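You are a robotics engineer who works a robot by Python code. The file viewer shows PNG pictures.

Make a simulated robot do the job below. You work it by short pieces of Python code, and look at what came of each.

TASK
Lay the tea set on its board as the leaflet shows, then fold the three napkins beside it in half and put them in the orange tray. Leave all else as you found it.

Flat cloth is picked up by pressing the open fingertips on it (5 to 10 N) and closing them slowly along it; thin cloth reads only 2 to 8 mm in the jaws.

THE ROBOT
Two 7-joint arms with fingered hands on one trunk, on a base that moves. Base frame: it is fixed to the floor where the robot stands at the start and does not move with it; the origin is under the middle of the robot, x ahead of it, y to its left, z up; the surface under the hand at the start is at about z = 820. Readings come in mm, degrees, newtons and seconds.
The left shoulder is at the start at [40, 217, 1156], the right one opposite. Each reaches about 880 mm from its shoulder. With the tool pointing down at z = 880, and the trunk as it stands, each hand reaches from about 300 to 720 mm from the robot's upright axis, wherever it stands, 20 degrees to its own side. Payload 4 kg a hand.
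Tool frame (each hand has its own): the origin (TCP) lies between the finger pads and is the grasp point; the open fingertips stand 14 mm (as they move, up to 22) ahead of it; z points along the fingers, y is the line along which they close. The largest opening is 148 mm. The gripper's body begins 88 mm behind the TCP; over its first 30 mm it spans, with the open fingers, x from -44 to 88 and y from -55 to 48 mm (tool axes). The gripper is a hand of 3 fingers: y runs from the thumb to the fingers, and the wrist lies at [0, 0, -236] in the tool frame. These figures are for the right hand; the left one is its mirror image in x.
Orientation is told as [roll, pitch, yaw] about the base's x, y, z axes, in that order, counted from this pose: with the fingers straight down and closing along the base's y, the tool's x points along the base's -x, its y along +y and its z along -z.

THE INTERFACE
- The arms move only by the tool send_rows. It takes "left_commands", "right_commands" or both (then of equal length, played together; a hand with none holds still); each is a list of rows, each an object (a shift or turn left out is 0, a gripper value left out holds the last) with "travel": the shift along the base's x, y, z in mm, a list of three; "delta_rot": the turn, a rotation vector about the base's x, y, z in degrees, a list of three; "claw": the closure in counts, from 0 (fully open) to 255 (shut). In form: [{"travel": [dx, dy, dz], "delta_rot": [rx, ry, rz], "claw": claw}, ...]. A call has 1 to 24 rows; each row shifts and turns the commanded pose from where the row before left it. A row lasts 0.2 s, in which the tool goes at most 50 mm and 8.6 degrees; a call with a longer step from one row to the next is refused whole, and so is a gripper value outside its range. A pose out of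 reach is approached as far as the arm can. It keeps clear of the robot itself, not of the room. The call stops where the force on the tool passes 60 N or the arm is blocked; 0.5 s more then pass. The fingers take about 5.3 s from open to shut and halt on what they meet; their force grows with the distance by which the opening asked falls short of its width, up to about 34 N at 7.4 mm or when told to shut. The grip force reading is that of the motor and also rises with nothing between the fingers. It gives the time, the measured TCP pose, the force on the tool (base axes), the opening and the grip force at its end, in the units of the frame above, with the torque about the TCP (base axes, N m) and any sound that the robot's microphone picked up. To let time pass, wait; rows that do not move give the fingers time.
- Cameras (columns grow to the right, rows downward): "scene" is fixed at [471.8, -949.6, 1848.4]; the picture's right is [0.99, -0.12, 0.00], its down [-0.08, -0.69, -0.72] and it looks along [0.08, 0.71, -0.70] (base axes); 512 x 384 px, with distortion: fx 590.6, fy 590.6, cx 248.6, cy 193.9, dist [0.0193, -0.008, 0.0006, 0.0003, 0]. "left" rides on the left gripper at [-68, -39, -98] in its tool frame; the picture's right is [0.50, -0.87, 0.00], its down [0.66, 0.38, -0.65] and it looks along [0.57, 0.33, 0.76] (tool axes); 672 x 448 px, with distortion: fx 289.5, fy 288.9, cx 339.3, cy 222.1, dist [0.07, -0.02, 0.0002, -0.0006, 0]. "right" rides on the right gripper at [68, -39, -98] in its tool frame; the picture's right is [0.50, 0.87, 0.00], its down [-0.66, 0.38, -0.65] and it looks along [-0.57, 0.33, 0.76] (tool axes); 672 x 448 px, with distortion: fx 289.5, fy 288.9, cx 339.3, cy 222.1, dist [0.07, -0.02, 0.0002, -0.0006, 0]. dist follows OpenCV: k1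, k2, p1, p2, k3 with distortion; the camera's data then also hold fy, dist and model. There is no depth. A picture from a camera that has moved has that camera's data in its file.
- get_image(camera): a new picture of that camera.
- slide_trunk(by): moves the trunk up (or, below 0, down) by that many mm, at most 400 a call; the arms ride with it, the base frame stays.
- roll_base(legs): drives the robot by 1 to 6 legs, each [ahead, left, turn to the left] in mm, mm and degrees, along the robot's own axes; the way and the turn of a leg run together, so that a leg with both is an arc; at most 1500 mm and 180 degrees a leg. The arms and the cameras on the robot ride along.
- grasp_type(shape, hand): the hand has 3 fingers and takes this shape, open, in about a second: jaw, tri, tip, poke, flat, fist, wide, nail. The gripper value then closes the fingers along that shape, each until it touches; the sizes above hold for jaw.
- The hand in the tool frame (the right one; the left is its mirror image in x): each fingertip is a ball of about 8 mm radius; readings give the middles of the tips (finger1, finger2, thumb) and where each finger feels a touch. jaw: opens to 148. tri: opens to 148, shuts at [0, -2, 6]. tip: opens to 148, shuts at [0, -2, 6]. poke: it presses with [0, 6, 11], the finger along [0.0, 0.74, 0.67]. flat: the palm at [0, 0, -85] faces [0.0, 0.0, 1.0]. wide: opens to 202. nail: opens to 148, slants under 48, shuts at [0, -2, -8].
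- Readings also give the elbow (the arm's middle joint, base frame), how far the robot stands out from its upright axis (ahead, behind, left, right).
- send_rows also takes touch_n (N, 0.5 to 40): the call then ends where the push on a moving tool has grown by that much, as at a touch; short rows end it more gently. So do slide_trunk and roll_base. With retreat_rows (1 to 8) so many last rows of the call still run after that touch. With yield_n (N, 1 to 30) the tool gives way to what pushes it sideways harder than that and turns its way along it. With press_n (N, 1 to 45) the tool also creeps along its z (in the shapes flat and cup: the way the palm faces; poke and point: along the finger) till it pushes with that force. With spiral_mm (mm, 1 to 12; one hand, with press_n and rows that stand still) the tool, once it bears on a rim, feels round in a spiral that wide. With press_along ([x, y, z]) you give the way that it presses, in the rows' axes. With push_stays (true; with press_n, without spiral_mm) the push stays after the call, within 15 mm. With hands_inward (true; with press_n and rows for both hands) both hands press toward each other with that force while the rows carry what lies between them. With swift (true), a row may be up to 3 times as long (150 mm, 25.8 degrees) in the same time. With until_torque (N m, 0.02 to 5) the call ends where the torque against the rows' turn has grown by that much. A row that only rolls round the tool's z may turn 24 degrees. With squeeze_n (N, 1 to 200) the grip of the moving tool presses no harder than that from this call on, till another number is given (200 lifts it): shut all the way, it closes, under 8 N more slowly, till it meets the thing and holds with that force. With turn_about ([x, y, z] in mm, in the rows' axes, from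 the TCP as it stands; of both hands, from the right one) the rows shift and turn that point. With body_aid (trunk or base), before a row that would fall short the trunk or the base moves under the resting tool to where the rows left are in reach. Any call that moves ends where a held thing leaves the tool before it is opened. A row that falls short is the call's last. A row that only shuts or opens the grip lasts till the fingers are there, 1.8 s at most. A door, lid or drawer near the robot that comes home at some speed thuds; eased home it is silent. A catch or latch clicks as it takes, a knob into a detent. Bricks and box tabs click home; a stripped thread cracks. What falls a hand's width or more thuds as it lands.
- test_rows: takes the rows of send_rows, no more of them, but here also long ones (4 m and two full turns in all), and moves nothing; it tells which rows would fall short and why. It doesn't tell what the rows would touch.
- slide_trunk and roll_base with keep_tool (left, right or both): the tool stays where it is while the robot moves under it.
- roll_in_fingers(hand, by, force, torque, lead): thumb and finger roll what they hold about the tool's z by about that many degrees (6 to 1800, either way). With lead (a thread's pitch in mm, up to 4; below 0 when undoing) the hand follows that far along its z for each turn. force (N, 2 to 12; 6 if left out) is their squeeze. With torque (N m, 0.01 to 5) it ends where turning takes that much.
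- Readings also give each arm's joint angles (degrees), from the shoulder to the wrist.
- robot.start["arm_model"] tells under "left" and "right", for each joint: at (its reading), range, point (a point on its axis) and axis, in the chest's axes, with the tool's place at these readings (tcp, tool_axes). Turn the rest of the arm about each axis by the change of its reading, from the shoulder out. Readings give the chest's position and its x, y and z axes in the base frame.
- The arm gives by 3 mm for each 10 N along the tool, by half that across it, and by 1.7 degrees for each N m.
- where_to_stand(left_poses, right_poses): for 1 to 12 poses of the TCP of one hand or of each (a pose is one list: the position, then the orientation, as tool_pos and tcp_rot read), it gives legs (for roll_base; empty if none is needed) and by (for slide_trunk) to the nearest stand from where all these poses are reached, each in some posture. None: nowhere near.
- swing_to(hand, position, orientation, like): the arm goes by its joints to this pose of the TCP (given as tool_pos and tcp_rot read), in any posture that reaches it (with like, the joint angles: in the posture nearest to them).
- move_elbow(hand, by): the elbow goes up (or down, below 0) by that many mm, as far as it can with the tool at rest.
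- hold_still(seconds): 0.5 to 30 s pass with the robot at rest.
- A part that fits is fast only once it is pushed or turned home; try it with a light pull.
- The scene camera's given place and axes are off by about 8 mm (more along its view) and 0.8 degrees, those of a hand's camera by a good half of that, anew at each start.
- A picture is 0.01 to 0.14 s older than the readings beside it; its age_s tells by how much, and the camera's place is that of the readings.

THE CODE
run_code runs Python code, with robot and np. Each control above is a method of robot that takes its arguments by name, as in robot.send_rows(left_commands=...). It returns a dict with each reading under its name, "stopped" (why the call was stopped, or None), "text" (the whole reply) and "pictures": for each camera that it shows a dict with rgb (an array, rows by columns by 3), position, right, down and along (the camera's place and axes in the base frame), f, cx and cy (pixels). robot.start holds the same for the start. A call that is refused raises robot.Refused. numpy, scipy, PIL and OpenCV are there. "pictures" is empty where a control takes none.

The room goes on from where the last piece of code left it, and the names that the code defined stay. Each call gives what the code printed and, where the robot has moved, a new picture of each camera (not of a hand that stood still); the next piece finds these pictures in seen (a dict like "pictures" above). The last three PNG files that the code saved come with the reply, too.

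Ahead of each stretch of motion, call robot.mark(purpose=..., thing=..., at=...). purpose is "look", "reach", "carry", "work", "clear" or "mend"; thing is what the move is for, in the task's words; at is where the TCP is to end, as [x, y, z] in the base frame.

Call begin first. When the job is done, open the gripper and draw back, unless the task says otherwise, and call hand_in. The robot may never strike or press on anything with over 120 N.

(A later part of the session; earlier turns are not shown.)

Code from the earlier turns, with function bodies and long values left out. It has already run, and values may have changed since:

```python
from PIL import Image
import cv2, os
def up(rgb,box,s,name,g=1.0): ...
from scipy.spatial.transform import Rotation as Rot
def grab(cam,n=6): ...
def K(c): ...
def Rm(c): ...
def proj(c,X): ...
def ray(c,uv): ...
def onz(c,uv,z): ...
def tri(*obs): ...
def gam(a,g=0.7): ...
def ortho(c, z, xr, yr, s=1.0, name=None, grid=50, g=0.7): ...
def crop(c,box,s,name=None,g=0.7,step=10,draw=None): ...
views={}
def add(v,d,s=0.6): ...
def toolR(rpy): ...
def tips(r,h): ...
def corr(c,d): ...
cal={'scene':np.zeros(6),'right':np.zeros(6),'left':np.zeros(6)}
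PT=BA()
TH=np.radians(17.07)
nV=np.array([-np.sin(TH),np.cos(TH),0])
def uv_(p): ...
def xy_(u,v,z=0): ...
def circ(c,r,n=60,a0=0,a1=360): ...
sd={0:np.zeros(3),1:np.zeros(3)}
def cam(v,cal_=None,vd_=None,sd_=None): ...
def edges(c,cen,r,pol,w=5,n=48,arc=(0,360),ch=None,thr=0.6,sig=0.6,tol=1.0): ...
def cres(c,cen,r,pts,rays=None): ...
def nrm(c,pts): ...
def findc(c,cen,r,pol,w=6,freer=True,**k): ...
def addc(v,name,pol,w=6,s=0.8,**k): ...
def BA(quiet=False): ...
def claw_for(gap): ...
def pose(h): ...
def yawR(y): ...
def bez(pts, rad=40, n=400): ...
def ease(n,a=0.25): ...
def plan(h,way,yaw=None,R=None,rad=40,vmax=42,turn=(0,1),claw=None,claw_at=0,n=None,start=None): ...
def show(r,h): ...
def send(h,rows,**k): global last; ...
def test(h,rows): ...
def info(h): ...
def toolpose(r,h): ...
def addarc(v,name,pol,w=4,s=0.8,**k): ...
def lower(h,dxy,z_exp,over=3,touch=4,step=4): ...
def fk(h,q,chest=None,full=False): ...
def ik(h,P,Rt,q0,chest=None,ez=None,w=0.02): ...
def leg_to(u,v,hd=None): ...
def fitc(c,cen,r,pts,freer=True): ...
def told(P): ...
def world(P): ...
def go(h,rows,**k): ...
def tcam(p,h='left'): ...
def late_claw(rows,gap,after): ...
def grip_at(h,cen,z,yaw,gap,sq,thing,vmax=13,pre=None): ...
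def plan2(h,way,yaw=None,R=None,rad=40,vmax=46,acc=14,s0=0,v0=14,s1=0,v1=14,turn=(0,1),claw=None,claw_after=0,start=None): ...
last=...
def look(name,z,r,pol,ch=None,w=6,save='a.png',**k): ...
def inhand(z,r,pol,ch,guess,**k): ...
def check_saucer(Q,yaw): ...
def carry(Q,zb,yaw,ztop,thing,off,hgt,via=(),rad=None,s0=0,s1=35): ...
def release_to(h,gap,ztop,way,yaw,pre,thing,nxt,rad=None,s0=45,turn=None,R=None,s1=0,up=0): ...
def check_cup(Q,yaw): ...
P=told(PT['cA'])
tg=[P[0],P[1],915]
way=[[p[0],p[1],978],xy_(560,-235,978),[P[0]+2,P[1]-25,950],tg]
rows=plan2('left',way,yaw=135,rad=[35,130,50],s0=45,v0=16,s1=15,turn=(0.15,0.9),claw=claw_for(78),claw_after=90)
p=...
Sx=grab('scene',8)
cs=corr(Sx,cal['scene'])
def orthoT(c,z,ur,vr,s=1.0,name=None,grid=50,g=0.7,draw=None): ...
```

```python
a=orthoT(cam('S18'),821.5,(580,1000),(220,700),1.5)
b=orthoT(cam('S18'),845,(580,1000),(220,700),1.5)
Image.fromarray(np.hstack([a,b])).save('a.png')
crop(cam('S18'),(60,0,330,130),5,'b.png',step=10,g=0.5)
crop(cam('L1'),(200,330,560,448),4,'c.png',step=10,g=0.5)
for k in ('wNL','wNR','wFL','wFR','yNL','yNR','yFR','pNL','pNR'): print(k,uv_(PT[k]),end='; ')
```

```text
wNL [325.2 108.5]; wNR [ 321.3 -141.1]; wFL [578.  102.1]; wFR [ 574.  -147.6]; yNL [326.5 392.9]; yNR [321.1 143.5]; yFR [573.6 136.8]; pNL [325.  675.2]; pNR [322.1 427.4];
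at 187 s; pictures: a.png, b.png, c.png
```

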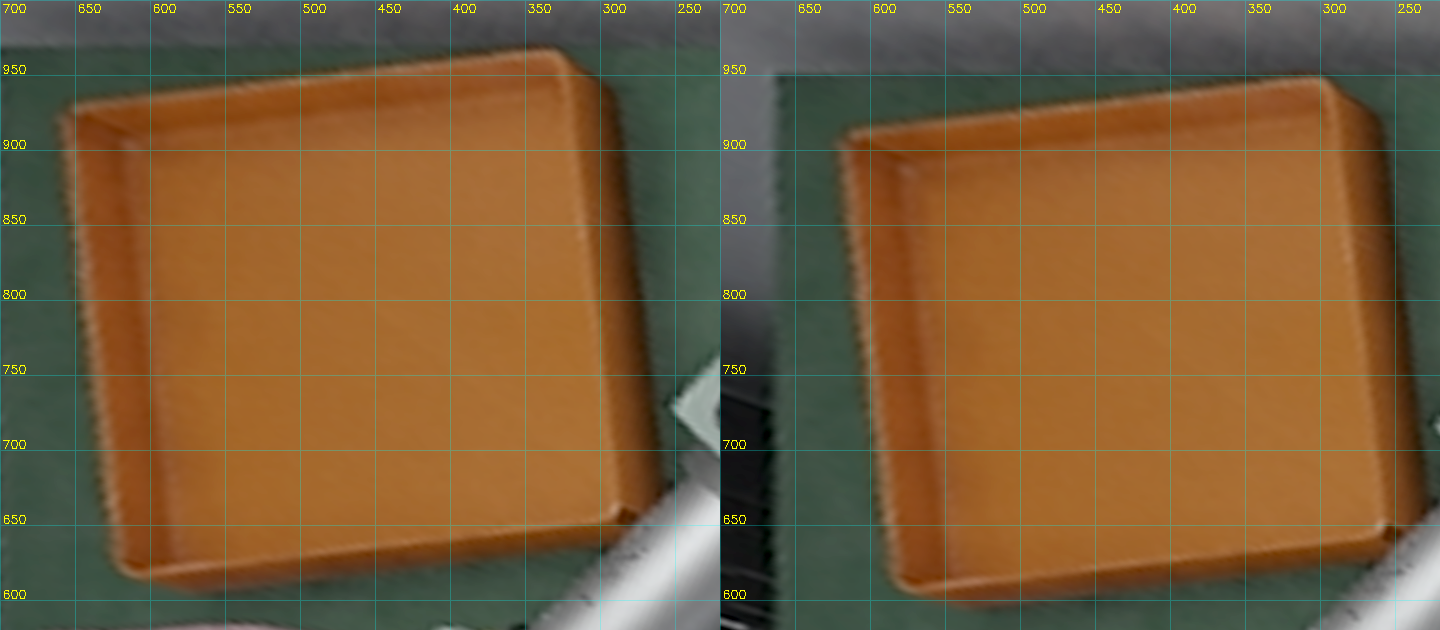

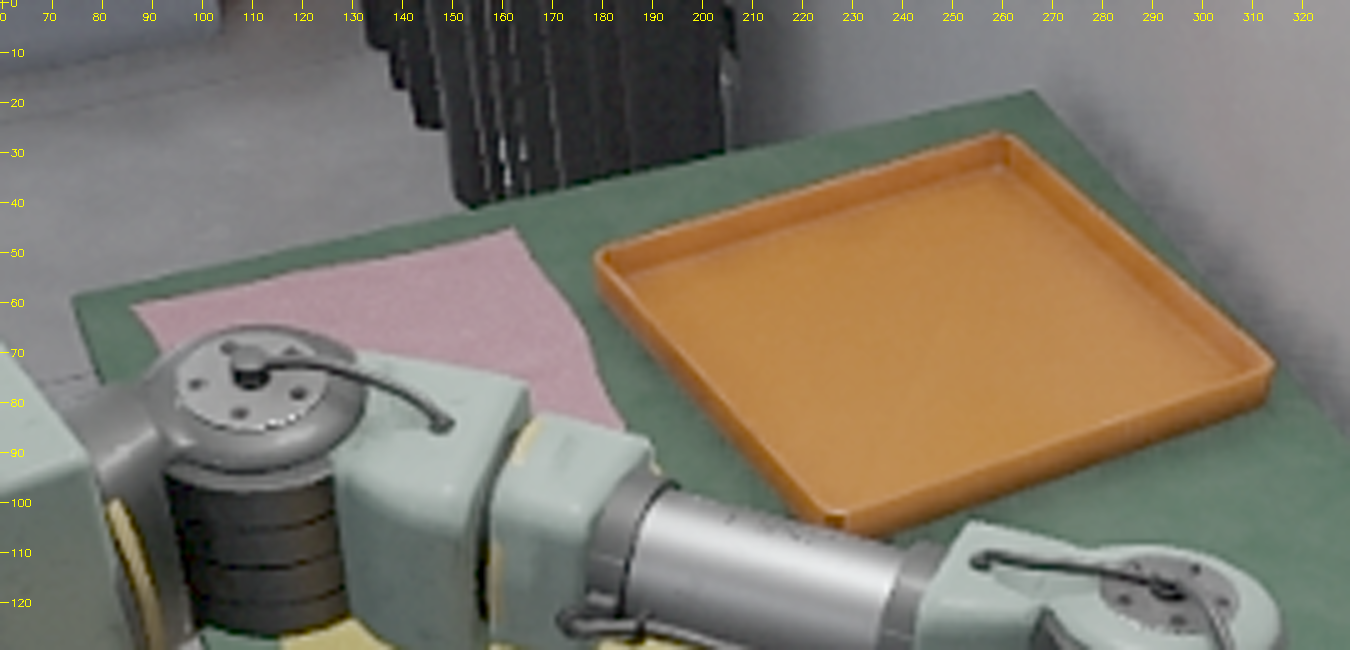

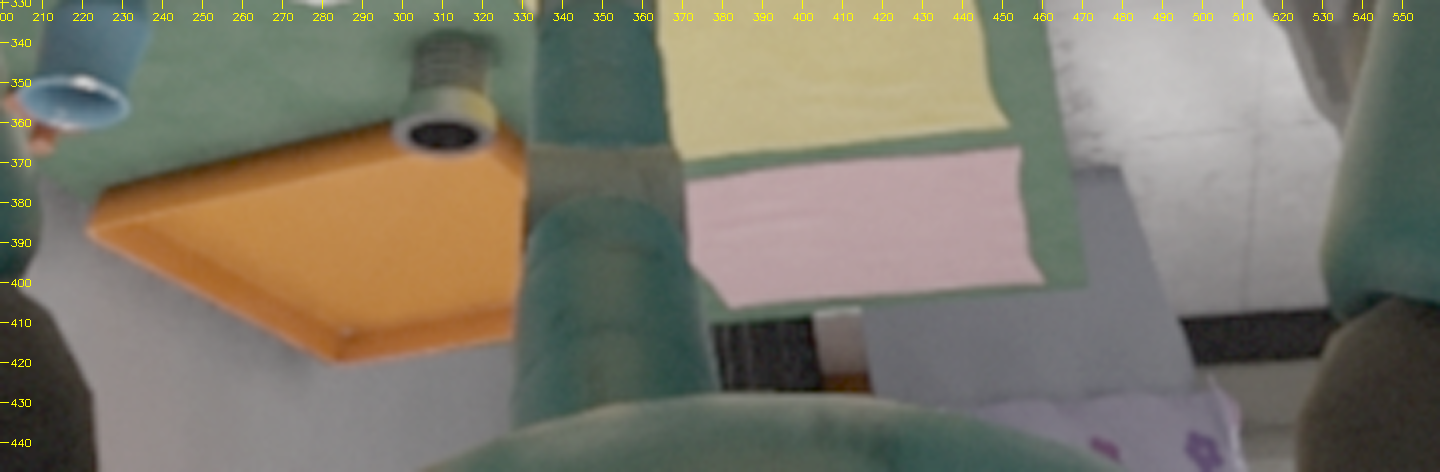

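```python
robot.mark(purpose='reach',thing='white napkin',at=list(xy_(449,70,900)))
l1=leg_to(30,-20); turn=17.07-last['robot x, y, heading'][2]; print(l1,turn)
last=robot.roll_base(legs=[l1,[0,0,turn]]); STAND=4; sd[4]=np.zeros(3)
show(last,'left'); show(last,'right'); info('left'); info('right'); print(last['robot x, y, heading'],uv_(last['robot x, y, heading'][:2]))
print(uv_(last['left_tool_pos']),uv_(last['right_tool_pos']))
```

```text
[-11.111451356659341, -42.48683736082655, 0] 79.77000000000001
t 191.5 stop None | left [263.9, 316.9, 990.1] [0.2, -0.1, -160.1] F [0.2, -0.3, 0.2] T [0.06, 0.06, 0.01] gap 75.6 grip 0.0
t 191.5 stop None | right [491.9, -11.9, 1049.5] [-0.1, 0.1, 17.8] F [-0.1, -0.1, 0.0] T [0.02, -0.06, -0.01] gap 147.9 grip 0.1
joints [77.8, 54.4, -56.0, 141.9, -131.0, 142.3, 124.3] elbow [145.0, 548.0, 1125.0] tips [[-39.5, 22.7, 6.3], [38.8, 22.9, 5.4], [0.0, -45.0, 5.9]] chest [43.6, -7.6, 1156.9]
joints [99.8, 34.8, -77.9, 112.5, -122.3, 129.5, 123.5] elbow [496.0, -284.0, 1218.0] tips [[70.3, 40.0, 6.2], [-71.2, 40.9, 5.8], [0.8, -82.2, 7.1]] chest [43.6, -7.6, 1156.9]
[37.9, -8.4, 17.6] [ 33.8 -19.2]
[345.3 225.5] [ 466.7 -155.8]
at 192 s; pictures: scene, right, left
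```

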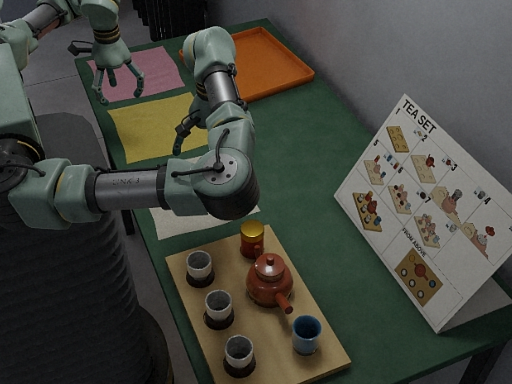

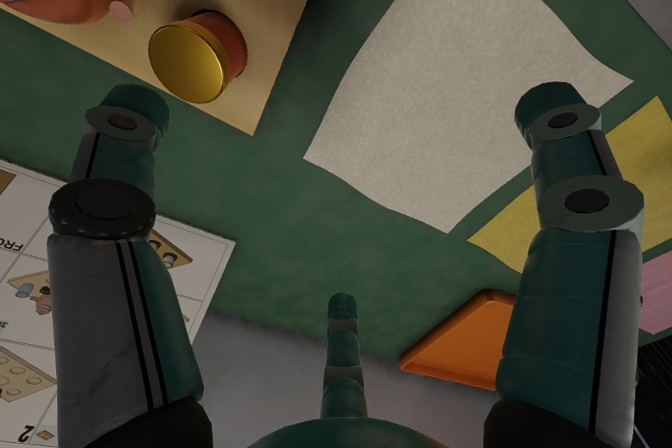

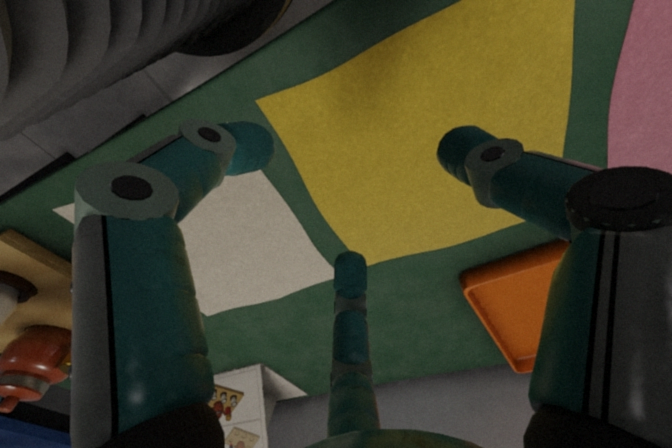

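```python
R20=grab('right',6); L20=grab('left',6); S20=grab('scene',6)
views['R20']=('right',R20,4); views['L20']=('left',L20,4)
a=orthoT(cam('R20'),821.5,(290,620),(-190,430),1.8); b=orthoT(cam('L20'),821.5,(290,620),(-190,430),1.8)
Image.fromarray(np.vstack([a,b])).save('a.png')
def corner(c,uv,w=4):
    g=cv2.cvtColor(c['rgb'],cv2.COLOR_RGB2GRAY); p=np.array([[uv]],np.float32)
    return cv2.cornerSubPix(g,p,(w,w),(-1,-1),(3,40,0.01))[0,0]
for v,ks in (('R20',('wFR','wFL','wNL','yFR','yNR','bFL')),('L20',('wFL','wNR','yNR','wFR'))):
    for k in ks:
        u=proj(cam(v),PT[k]); u2=corner(cam(v),u); print(v,k,u.round(1),u2.round(1),uv_(onz(cam(v),u2,PT[k][2]+0.5)),uv_(PT[k]))
```

```text
R20 wFR [301.7 157.8] [302.4 157.7] [ 573.1 -147.1] [ 574.  -147.6]
R20 wFL [446.7 233.5] [447.1 233.3] [577.  101.8] [578.  102.1]
R20 wNL [633.   80.5] [633.5  80.5] [325.  108.5] [325.2 108.5]
R20 yFR [465.3 240. ] [466.3 239.8] [572.3 137.3] [573.6 136.8]
R20 yNR [655.6  94.7] [656.5  94.9] [320.9 144.1] [321.1 143.5]
R20 bFL [251.8 135.5] [252.1 135.7] [ 566.9 -209.4] [ 567.1 -209.9]
L20 wFL [341.1 276.3] [341.1 276.3] [577.4 102.4] [578.  102.1]
L20 wNR [ 52.6 209.6] [ 51.7 209.4] [ 320.5 -141. ] [ 321.3 -141.1]
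L20 yNR [254.6 101. ] [254.5 100.2] [320.5 144.1] [321.1 143.5]
L20 wFR [207.6 316. ] [206.7 315.8] [ 572.3 -147.7] [ 574.  -147.6]
at 192 s; pictures: a.png
```

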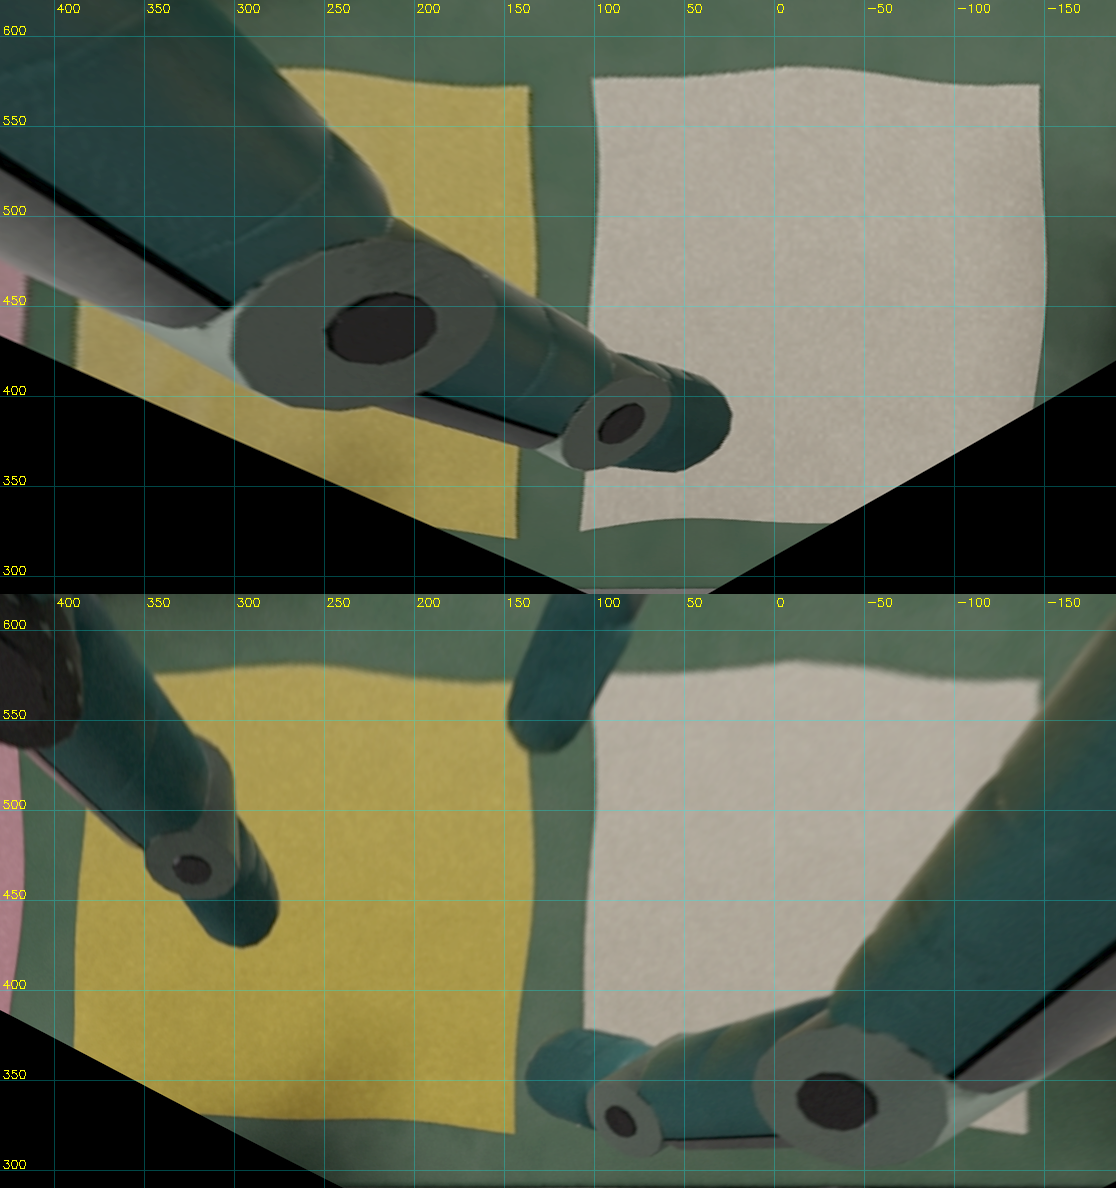

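```python
HS=('left','right')
def both(paths,Rs=None,n=None,vmax=40,rad=40,claws=None,turn=(0,1),a=0.3):
    # paths: {hand: waypoints}; Rs: {hand: final Rotation}
    F={};G={}
    for h in HS:
        p0,R0_=pose(h); F[h]=bez([p0]+list(paths[h]),rad)[0]
        rv=np.zeros(3) if Rs is None else (Rs[h]*R0_.inv()).as_rotvec(); G[h]=rv
    for m in ([n] if n else range(2,73)):
        e=ease(m,a); g=np.clip((e-turn[0])/(turn[1]-turn[0]),0,1)
        dP={h:np.diff(F[h](e),axis=0) for h in HS}; dR={h:np.degrees(np.diff(g)[:,None]*G[h]) for h in HS}
        if max(np.linalg.norm(dP[h],axis=1).max() for h in HS)<=vmax and max(np.linalg.norm(dR[h],axis=1).max() for h in HS)<=8.3: break
    rows={h:[dict(travel=dP[h][i].round(3).tolist(),delta_rot=dR[h][i].round(3).tolist()) for i in range(m)] for h in HS}
    if claws is not None:
        for h in HS:
            for r_ in rows[h]: r_['claw']=int(claws)
    return rows
def send2(rows,check=True,**k):
    global last
    n=len(rows['left'])
    for i in range(0,n,24):
        kw={h+'_commands':rows[h][i:i+24] for h in HS}
        if check:
            t=robot.test_rows(**kw)['text']
            if not t.startswith('every') : print('NOT SENT',t); return False
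        last=robot.send_rows(**kw,**k)
        if last['stopped']: break
    print('t',last['time_s'],'stop',last['stopped'],'rows',n)
    for h in HS: print('  ',h,uv_(last[h+'_tool_pos']),last[h+'_tool_pos'][2],last[h+'_tcp_rot'],'F',last[h+'_ft_force'],'gap',last[h+'_finger_gap'],'grip',last[h+'_grasp_force'],'touch',last.get(h+'_touch'),'q',np.round(last[h+'_joint angles']).astype(int).tolist())
    ex=[l for l in last['text'].split('\n') if not l.startswith(('time_s','left_','right_','trunk travel','robot x','stands out','chest','left joints allow','right joints allow'))]
    if ex: print('   ',ex)
    return not last['stopped']
def HR(h,yaw=0,tilt=0):
    # yaw: turn of the fold line from the table's axes; tilt: fingers lean away from the robot
    y=17.07+yaw; ax=np.array([-np.sin(np.radians(y)),np.cos(np.radians(y)),0])
    return Rot.from_rotvec(-np.radians(tilt)*ax)*yawR(y+(180 if h=='left' else 0))
pin={'left':xy_(453,69,845),'right':xy_(449,-116,845)}
rows=both({h:[pin[h]+[0,0,70],pin[h]] for h in HS},{h:HR(h,0) for h in HS},n=19,rad=50,claws=claw_for(44))
robot.mark(purpose='reach',thing='white napkin',at=list(pin['left']))
send2(rows,squeeze_n=200)
```

```text
t 196.5 stop None rows 19
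   left [453.4  67.8] 845.1 [-0.3, -0.1, -163.1] F [-0.2, -0.2, 1.1] gap 45.9 grip 0.1 touch None q [71, 27, -80, 115, -147, 122, 132]
   right [ 447.6 -117.3] 846.1 [-0.1, 0.1, 17.2] F [0.1, -0.1, 1.0] gap 45.0 grip 0.0 touch None q [75, 30, -86, 118, -140, 114, 139]
at 197 s; pictures: scene, right, left
```

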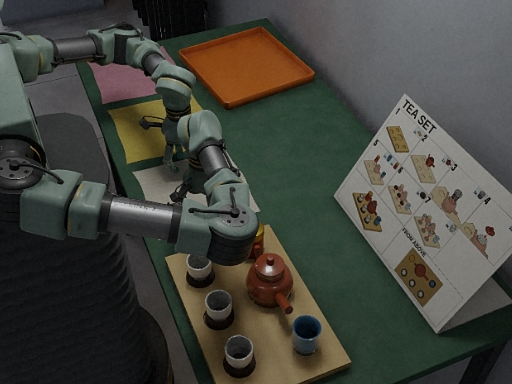

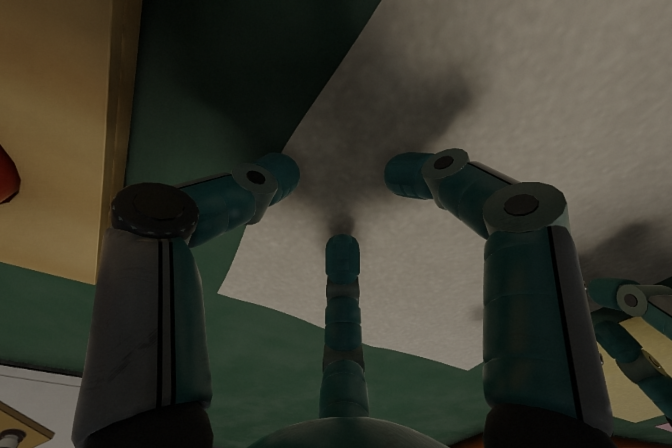

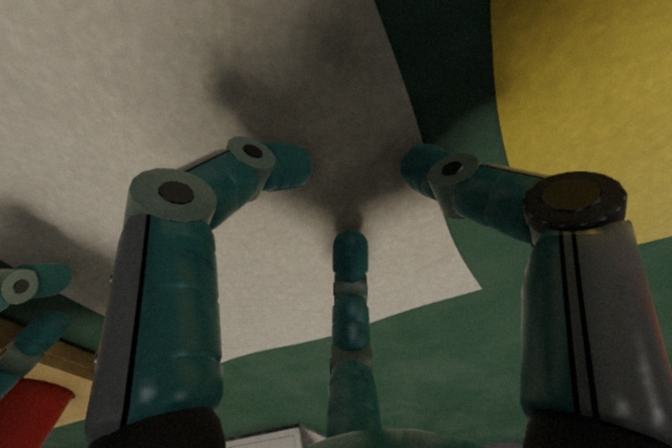

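```python
def pinch(thing,g0=44,F=7):
    robot.mark(purpose='work',thing=thing,at=list(pose('left')[0]-[0,0,8]))
    rows={h:[dict(travel=[0,0,-2]),dict(travel=[0,0,-2])]+[dict(travel=[0,0,0]) for i in range(4)] for h in HS}
    if not send2(rows,check=False,press_n=F): return False
    gs=list(np.linspace(g0-4,12,int((g0-16)/4)+1))
    rows={h:[dict(claw=claw_for(g),travel=(nV*(0.5 if h=='right' else -0.5)).tolist()) for g in gs]+[dict(claw=255) for i in range(5)] for h in HS}
    return send2(rows,check=False,press_n=F)
pinch('white napkin'); info('left'); info('right')
```

```text
t 198.4 stop None rows 6
   left [453.1  68.9] 833.5 [-0.4, -0.1, -163.0] F [-0.7, 1.2, 2.2] gap 41.5 grip 0.0 touch None q [70, 27, -80, 114, -148, 121, 132]
   right [ 447.7 -116.3] 835.0 [-0.1, 0.0, 17.2] F [-1.5, -2.4, 11.4] gap 45.3 grip 0.1 touch None q [74, 30, -86, 117, -142, 113, 139]
t 199.5 stop stopped in row 2 (right hand): the held thing left the tool; the commanded pose is now the measured one rows 13
   left [453.5  67.6] 833.2 [-0.3, -0.1, -163.1] F [-0.3, 0.5, 0.8] gap 27.9 grip 16.1 touch None q [70, 27, -80, 114, -148, 121, 132]
   right [ 447.8 -115.3] 834.2 [-0.1, 0.1, 17.2] F [-0.7, 0.5, 5.6] gap 31.9 grip 0.0 touch None q [74, 30, -86, 117, -142, 113, 139]
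    ['stopped in row 2 (right hand): the held thing left the tool; the commanded pose is now the measured one']
joints [69.5, 26.7, -80.1, 113.8, -148.3, 121.1, 131.9] elbow [274.0, 437.0, 1043.0] tips [[-6.0, 2.7, -2.9], [6.3, 3.2, -2.0], [0.0, -10.1, -0.8]] chest [44.1, -8.3, 1156.7]
joints [74.0, 30.1, -86.1, 116.8, -141.6, 113.1, 139.3] elbow [495.0, -257.0, 1068.0] tips [[20.5, 11.6, 4.7], [-20.0, 11.9, 5.0], [-0.2, -22.3, 4.9]] chest [44.1, -8.3, 1156.7]
at 200 s; pictures: scene, right, left
```

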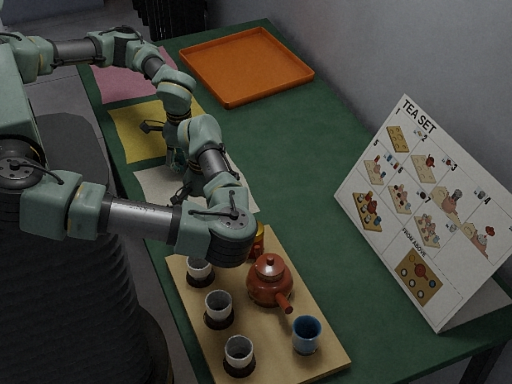

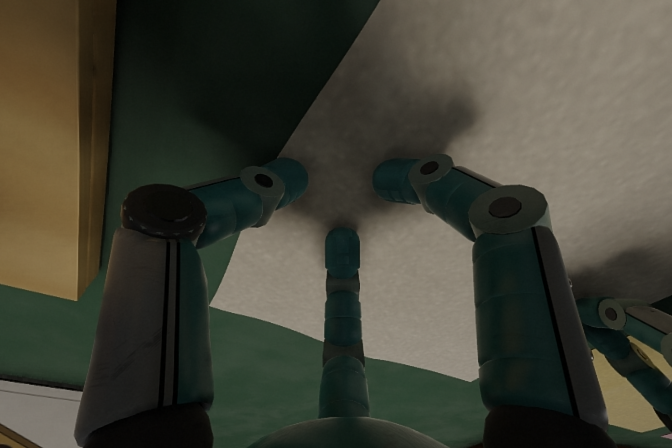

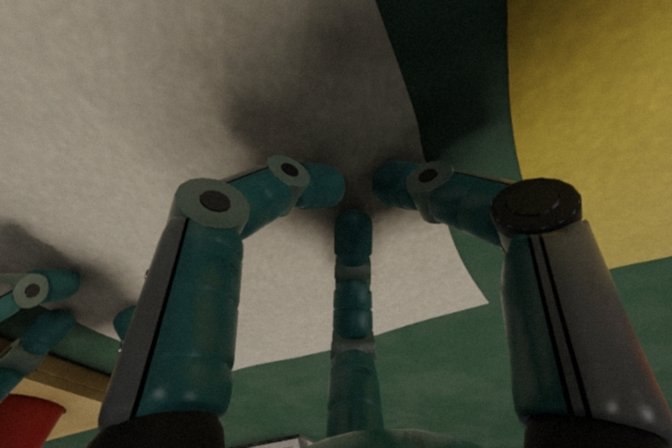

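```python
print(last['text'])
Lx=grab('left',6); Rx=grab('right',6)
a=crop(Lx,(220,90,480,300),3,step=20,g=0.45); b=crop(Rx,(220,90,480,300),3,step=20,g=0.4)
Image.fromarray(np.hstack([a,b])).save('a.png')
r=robot.get_image(camera='left'); print(r['text'])
```

```text
time_s: 199.5
left_tool_pos: [413.7, 197.7, 833.2]
left_tcp_rot: [-0.3, -0.1, -163.1]
left_ft_force: [-0.3, 0.5, 0.8]
left_ft_torque: [-0.08, -0.04, 0.02]
left_finger_gap: 27.9
left_grasp_force: 16.1
left_shape: jaw
left_fingertips: [[-6.0, 2.7, -2.9], [6.3, 3.2, -2.0], [0.0, -10.1, -0.8]]
left_joint angles: [69.5, 26.7, -80.1, 113.8, -148.3, 121.1, 131.9]
left_elbow: [274.0, 437.0, 1043.0]
right_tool_pos: [461.9, 21.2, 834.2]
right_tcp_rot: [-0.1, 0.1, 17.2]
right_ft_force: [-0.7, 0.5, 5.6]
right_ft_torque: [0.04, -0.01, 0.01]
right_finger_gap: 31.9
right_grasp_force: 0.0
right_shape: jaw
right_fingertips: [[20.5, 11.6, 4.7], [-20.0, 11.9, 5.0], [-0.2, -22.3, 4.9]]
right_joint angles: [74.0, 30.1, -86.1, 116.8, -141.6, 113.1, 139.3]
right_elbow: [495.0, -257.0, 1068.0]
left joints allow a turn about the tool's z of: [330.0, -50.0]
right joints allow a turn about the tool's z of: [50.0, -340.0]
trunk travel left (down, up): [-328.0, 178.0]
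robot x, y, heading: [37.9, -8.4, 17.5]
stands out: [480.0, 280.0, 420.0, 440.0]
chest position: [44.1, -8.3, 1156.7]
chest axes: [[0.9524, 0.3047, -0.0043], [-0.3047, 0.9524, -0.0003], [0.004, 0.0016, 1.0]]
stopped in row 2 (right hand): the held thing left the tool; the commanded pose is now the measured one
taken
at 200 s; pictures: a.png
```

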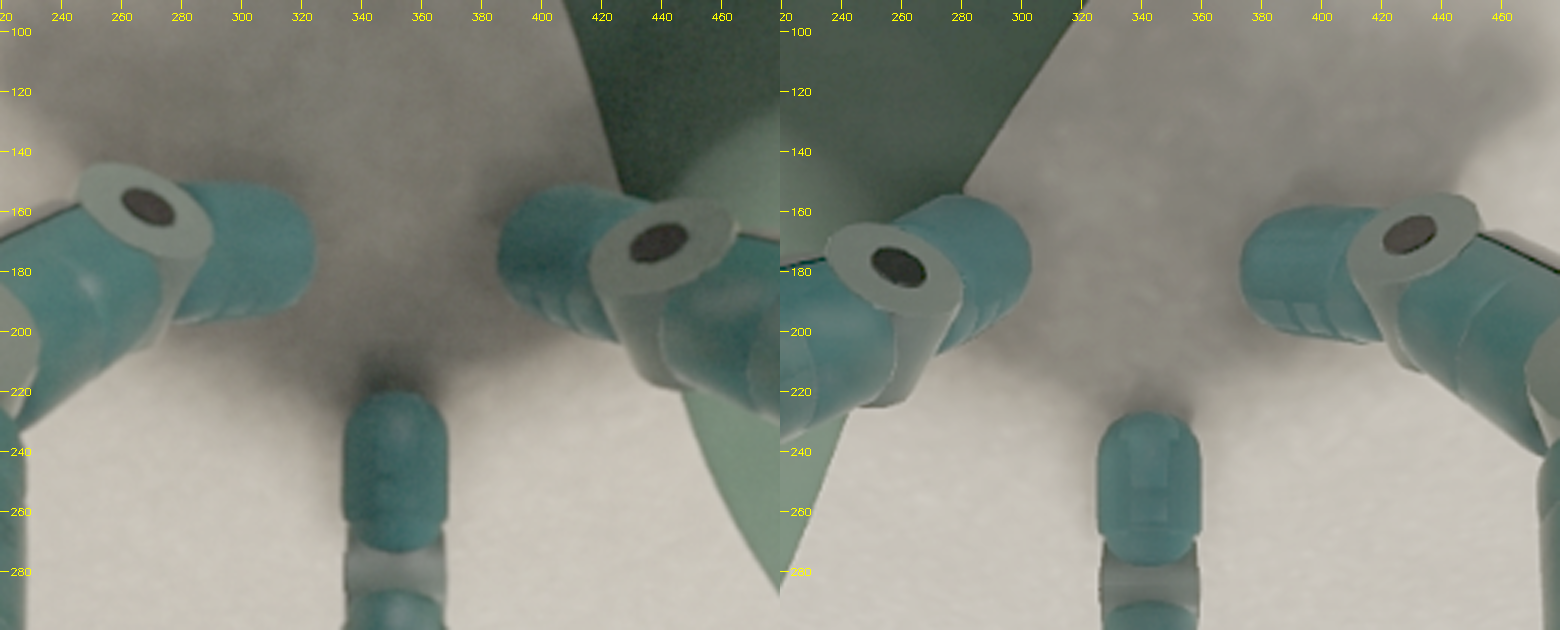

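```python
last=robot.hold_still(seconds=0.5); print(last['text'])
a=orthoT(tcam(grab('left',4)),821.5,(300,620),(-190,150),2); b=orthoT(tcam(grab('right',4),'right'),821.5,(300,620),(-190,150),2,g=0.5)
Image.fromarray(np.hstack([a,b])).save('a.png')
```

```text
time_s: 200.5
left_tool_pos: [413.7, 197.0, 835.1]
left_tcp_rot: [-0.3, -0.1, -163.1]
left_ft_force: [-0.1, -0.1, 3.4]
left_mean force: [-0.11, 0.13, 3.16]
left_ft_torque: [0.04, -0.01, 0.02]
left_finger_gap: 36.3
left_grasp_force: 0.0
left_shape: jaw
left_fingertips: [[-22.5, 13.2, 5.6], [21.9, 12.3, 5.8], [0.2, -26.4, 6.0]]
left_joint angles: [69.6, 26.8, -80.0, 113.9, -148.2, 121.2, 131.9]
left_elbow: [274.0, 437.0, 1044.0]
right_tool_pos: [462.2, 20.0, 835.6]
right_tcp_rot: [-0.1, 0.0, 17.2]
right_ft_force: [0.4, -1.6, 7.6]
right_mean force: [0.36, -1.32, 7.36]
right_ft_torque: [-0.06, -0.04, 0.05]
right_finger_gap: 36.3
right_grasp_force: 0.0
right_shape: jaw
right_fingertips: [[23.0, 14.0, 5.9], [-21.6, 13.3, 6.9], [0.0, -27.6, 6.1]]
right_joint angles: [74.1, 30.2, -86.1, 116.9, -141.5, 113.1, 139.2]
right_elbow: [495.1, -258.0, 1069.0]
trunk travel left (down, up): [-328.0, 178.0]
robot x, y, heading: [37.9, -8.5, 17.5]
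stands out: [480.0, 280.0, 420.0, 440.0]
chest position: [43.6, -9.1, 1156.8]
chest axes: [[0.9525, 0.3045, -0.0036], [-0.3045, 0.9525, 0.0002], [0.0035, 0.0009, 1.0]]
at 200 s; pictures: scene, left, a.png
```

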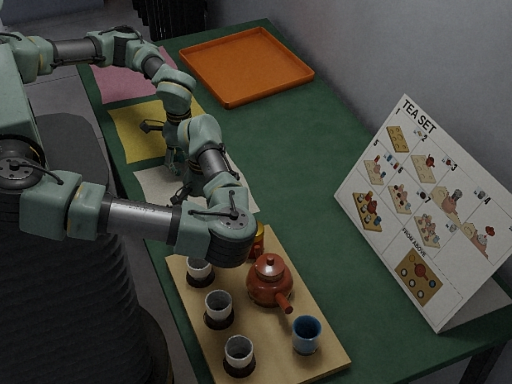

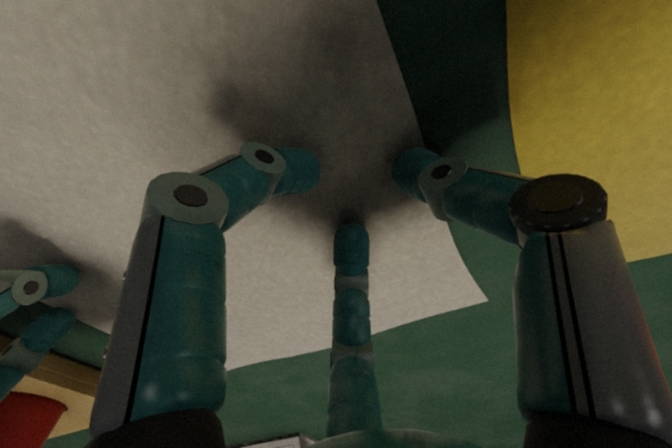

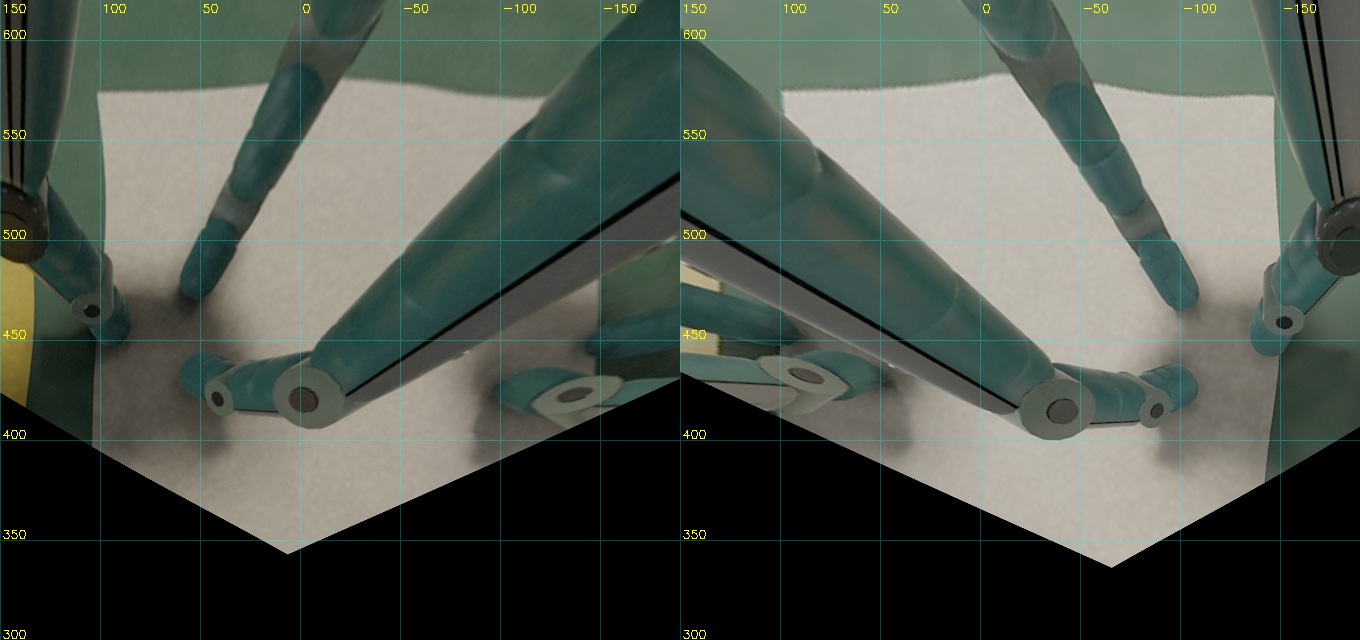

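```python
robot.mark(purpose='work',thing='white napkin',at=list(pose('left')[0]))
rows={h:[dict(travel=[0,0,0]) for i in range(3)]+[dict(claw=255) for i in range(9)] for h in HS}
send2(rows,check=False,press_n=8); info('left'); info('right')
def handpics(name='a.png',box=(220,90,480,300),s=3):
    a=crop(grab('left',4),box,s,step=20,g=0.45); b=crop(grab('right',4),box,s,step=20,g=0.4)
    Image.fromarray(np.hstack([a,b])).save(name)
handpics()
```

```text
t 203.0 stop stopped in row 4 (right hand): the held thing left the tool; the commanded pose is now the measured one rows 12
   left [453.8  67.6] 835.3 [-0.3, 0.2, -163.1] F [1.4, 0.3, 8.2] gap 9.6 grip 0.2 touch None q [70, 27, -80, 114, -148, 121, 132]
   right [ 447.2 -115.7] 834.3 [0.0, 0.0, 17.3] F [-0.6, 1.1, 4.9] gap 5.3 grip 0.0 touch None q [74, 30, -86, 117, -142, 113, 139]
    ['stopped in row 4 (right hand): the held thing left the tool; the commanded pose is now the measured one']
joints [69.7, 26.8, -80.0, 114.0, -148.4, 121.2, 132.0] elbow [274.0, 438.0, 1045.0] tips [[-12.9, 7.8, 5.9], [8.8, 4.7, 6.1], [-0.9, -14.2, 6.3]] chest [43.5, -8.5, 1156.8]
joints [73.9, 30.2, -86.1, 116.9, -141.6, 113.0, 139.3] elbow [495.0, -257.0, 1068.0] tips [[11.7, 7.1, 5.8], [-7.6, 5.4, 5.2], [0.2, -6.5, 5.5]] chest [43.5, -8.5, 1156.8]
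at 203 s; pictures: scene, right, left, a.png
```

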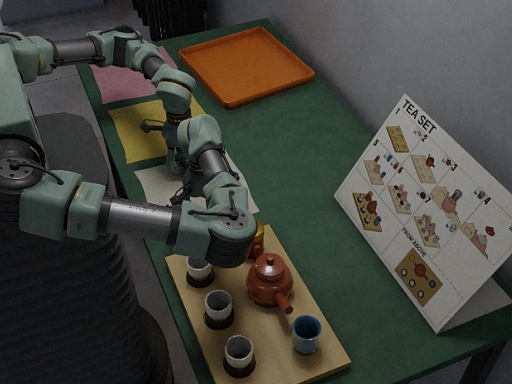

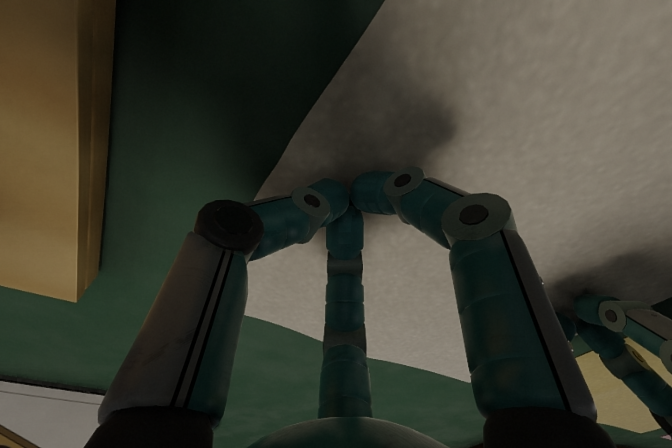

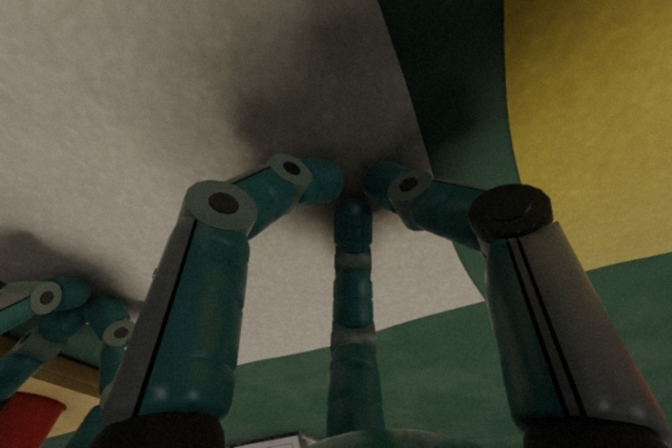

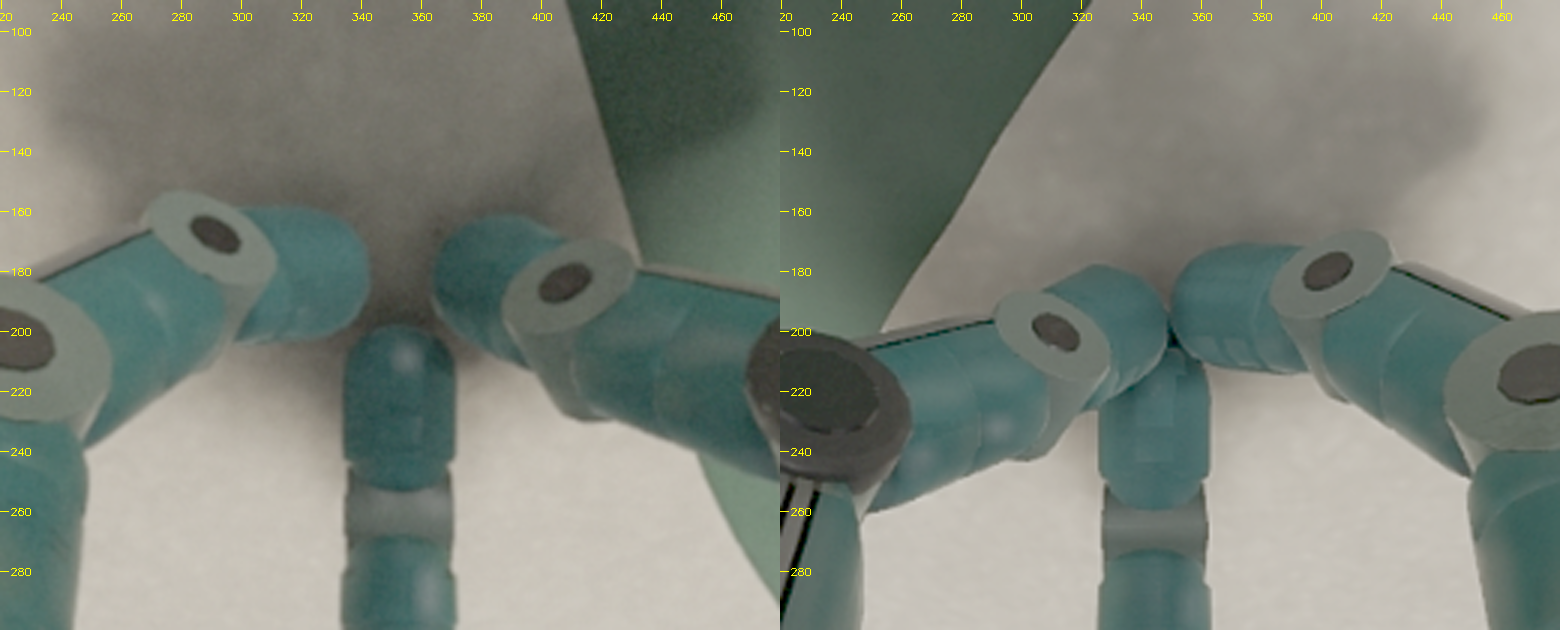

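```python
def HR(h,yaw=0,tilt=0,roll=0):
    y=17.07+yaw; av=np.array([-np.sin(np.radians(y)),np.cos(np.radians(y)),0]); au=np.array([av[1],-av[0],0])
    s=1 if h=='left' else -1
    return Rot.from_rotvec(-np.radians(tilt)*av)*Rot.from_rotvec(np.radians(roll)*s*au)*yawR(y+(180 if h=='left' else 0))
for h in HS:
    Rt=HR(h,0,0,4).as_matrix()@np.diag([-1,1,-1.]); print(h,(Rt@np.array([0,-48,6])).round(1),(Rt@np.array([41.6,24,6])).round(1))
pin={'left':xy_(453,103-14,843),'right':xy_(449,-150+14,843)}
rows=both({h:[pose(h)[0]+[0,0,10],pin[h]+[0,0,3],pin[h]] for h in HS},{h:HR(h,0,0,4) for h in HS},n=14,rad=5,turn=(0.25,1))
for h in HS:
    for r_ in rows[h][3:]: r_['claw']=claw_for(82)
robot.mark(purpose='mend',thing='white napkin',at=list(pin['left']))
send2(rows); info('left'); info('right')
```

```text
left [-14.2  46.2  -2.6] [ 46.7 -10.3  -7.7]
right [ 14.2 -46.2  -2.6] [-46.7  10.3  -7.7]
t 206.4 stop None rows 14
   left [452.5  88.2] 840.0 [-3.7, -0.4, -163.2] F [-0.2, 0.0, 0.6] gap 81.2 grip 0.1 touch None q [72, 28, -82, 115, -148, 124, 131]
   right [ 449.1 -137.1] 840.8 [-3.8, 0.3, 17.2] F [0.1, 0.8, 0.4] gap 81.5 grip 0.1 touch None q [77, 31, -88, 117, -141, 116, 138]
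joints [72.1, 28.1, -82.2, 114.7, -148.0, 123.6, 130.8] elbow [273.0, 445.0, 1058.0] tips [[-41.9, 24.4, 6.2], [42.2, 23.8, 5.9], [0.6, -49.0, 5.8]] chest [44.6, -8.6, 1156.7]
joints [76.6, 31.1, -88.3, 117.1, -141.4, 115.8, 137.7] elbow [498.0, -262.0, 1082.0] tips [[42.5, 23.5, 5.9], [-42.1, 24.4, 6.3], [0.2, -49.4, 6.4]] chest [44.6, -8.6, 1156.7]
at 206 s; pictures: scene, right, left
```

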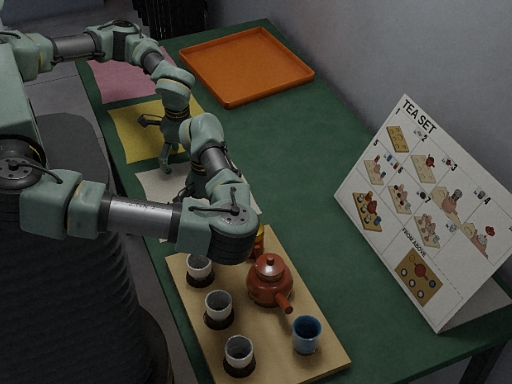

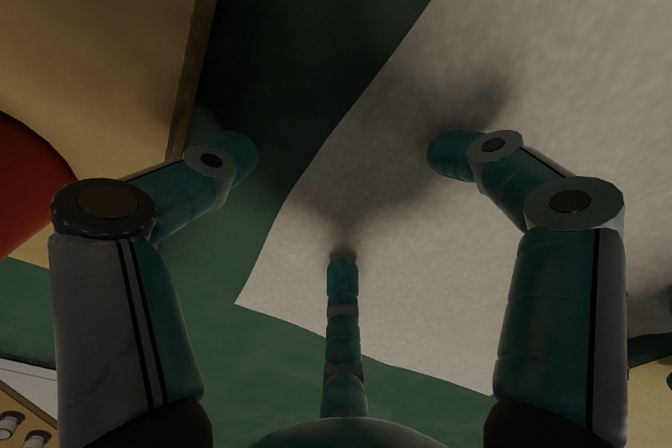

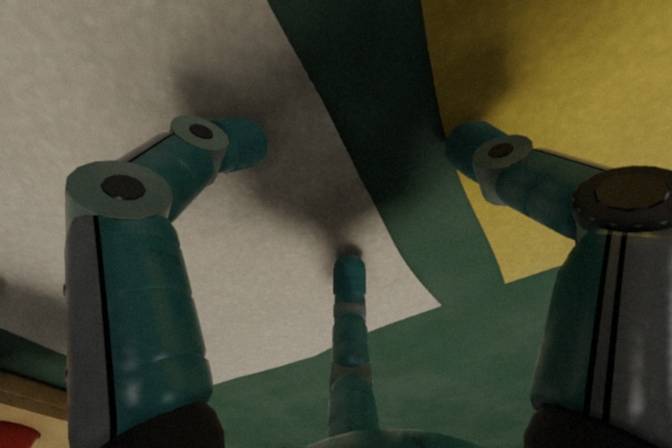

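```python
robot.mark(purpose='work',thing='white napkin',at=list(pose('left')[0]-[0,0,3]))
inw={'left':-nV,'right':nV}
rows={h:[dict(travel=[0,0,-1.5])]+[dict(travel=[0,0,0]) for i in range(4)]+[dict(claw=claw_for(g),travel=(inw[h]*0.8).tolist()) for g in np.arange(78,43,-4)] for h in HS}
send2(rows,check=False,press_n=6,squeeze_n=5); info('left'); info('right')
handpics(box=(180,60,520,320),s=2.3)
```

```text
t 211.3 stop None rows 14
   left [453.2  80.7] 836.0 [-3.5, 0.1, -163.1] F [1.2, 0.8, 7.0] gap 45.3 grip 0.1 touch None q [72, 27, -82, 114, -149, 123, 132]
   right [ 450.1 -130.4] 835.4 [-4.1, -0.2, 16.7] F [1.7, -1.2, 6.1] gap 46.5 grip 0.0 touch [None, [-21.6, 18.2, 14.2], None] q [76, 30, -89, 116, -142, 116, 139]
joints [71.5, 27.2, -82.4, 114.1, -148.8, 123.1, 131.5] elbow [276.0, 440.0, 1054.0] tips [[-24.8, 15.2, 5.9], [26.6, 15.0, 5.3], [-0.3, -30.1, 6.0]] chest [43.9, -9.1, 1156.8]
joints [76.1, 29.8, -88.7, 116.3, -142.5, 115.8, 138.7] elbow [498.0, -254.0, 1078.0] tips [[25.1, 13.9, 5.8], [-25.6, 15.2, 5.0], [-0.3, -30.9, 6.0]] chest [43.9, -9.1, 1156.8]
at 211 s; pictures: scene, right, left, a.png
```

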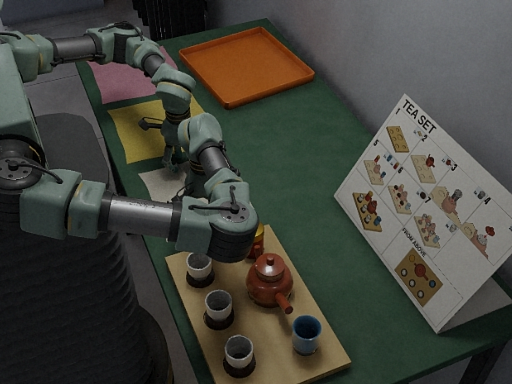

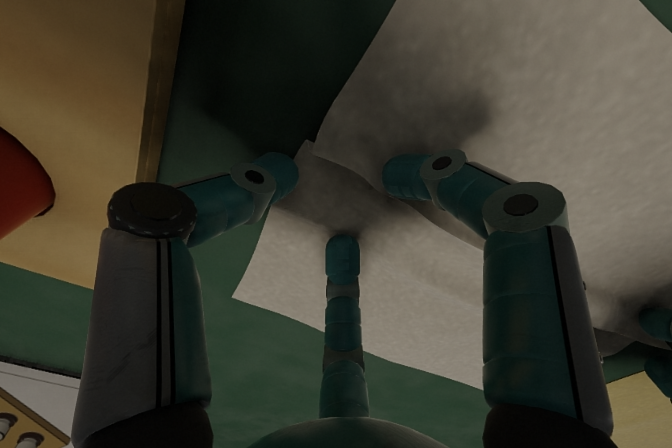

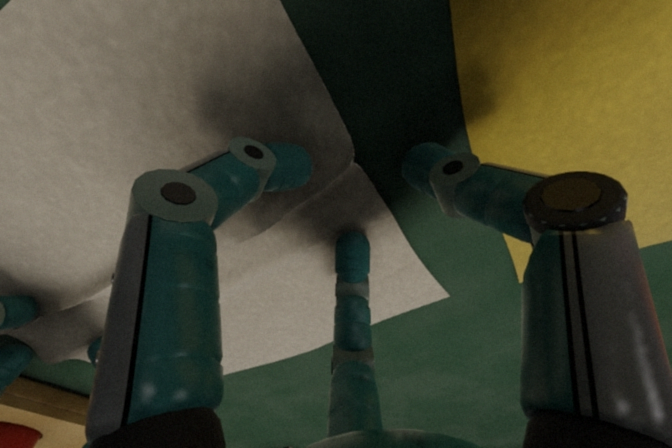

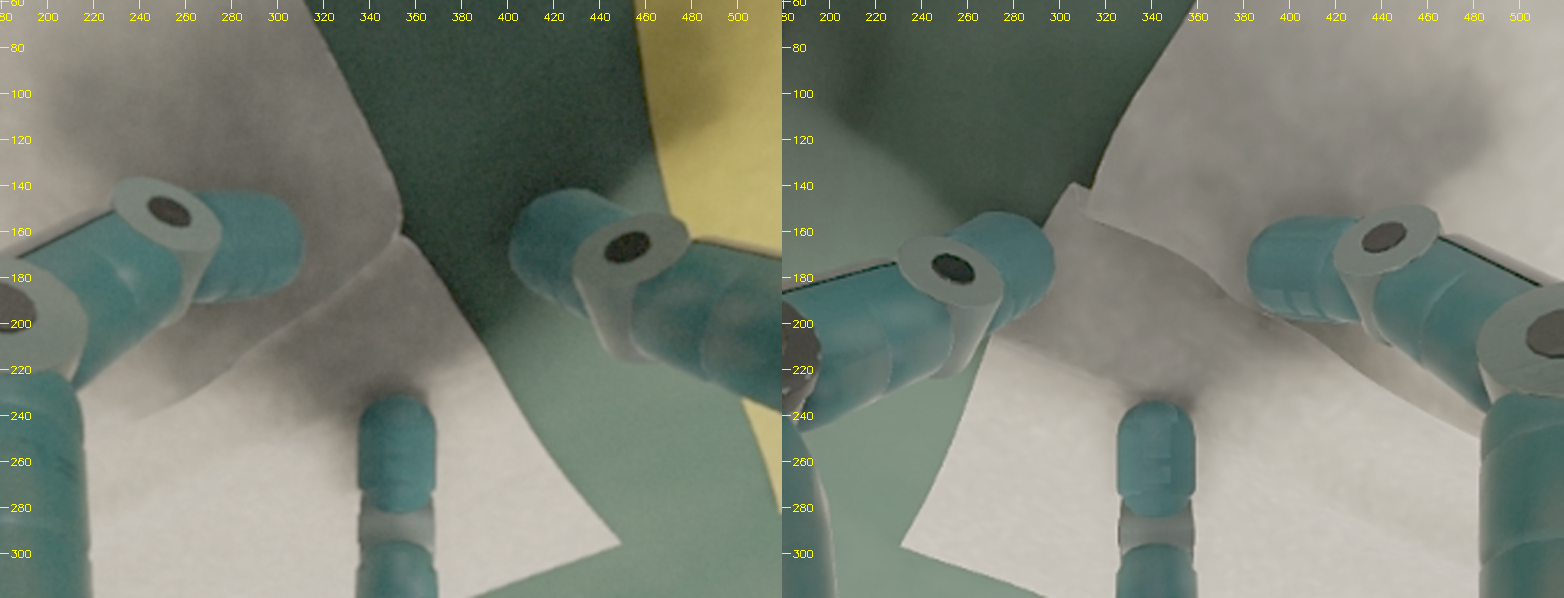

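```python
def ortho2(ur=(290,620),vr=(-190,150),s=2,z=821.5,name='a.png'):
    global Lx,Rx,Sx
    Lx=tcam(grab('left',4)); Rx=tcam(grab('right',4),'right'); Sx=corr(grab('scene',6),cal['scene'])
    ims=[orthoT(Lx,z,ur,vr,s,g=0.6),orthoT(Rx,z,ur,vr,s,g=0.5),orthoT(Sx,z,ur,vr,s)]
    Image.fromarray(np.hstack(ims)).save(name)
ortho2(s=1.6)
a=crop(Lx,(0,220,230,400),3.4,step=20,g=0.6); b=crop(Rx,(442,220,672,400),3.4,step=20,g=0.5)
Image.fromarray(np.hstack([a,b])).save('b.png')
```

```text
at 211 s; pictures: a.png, b.png
```

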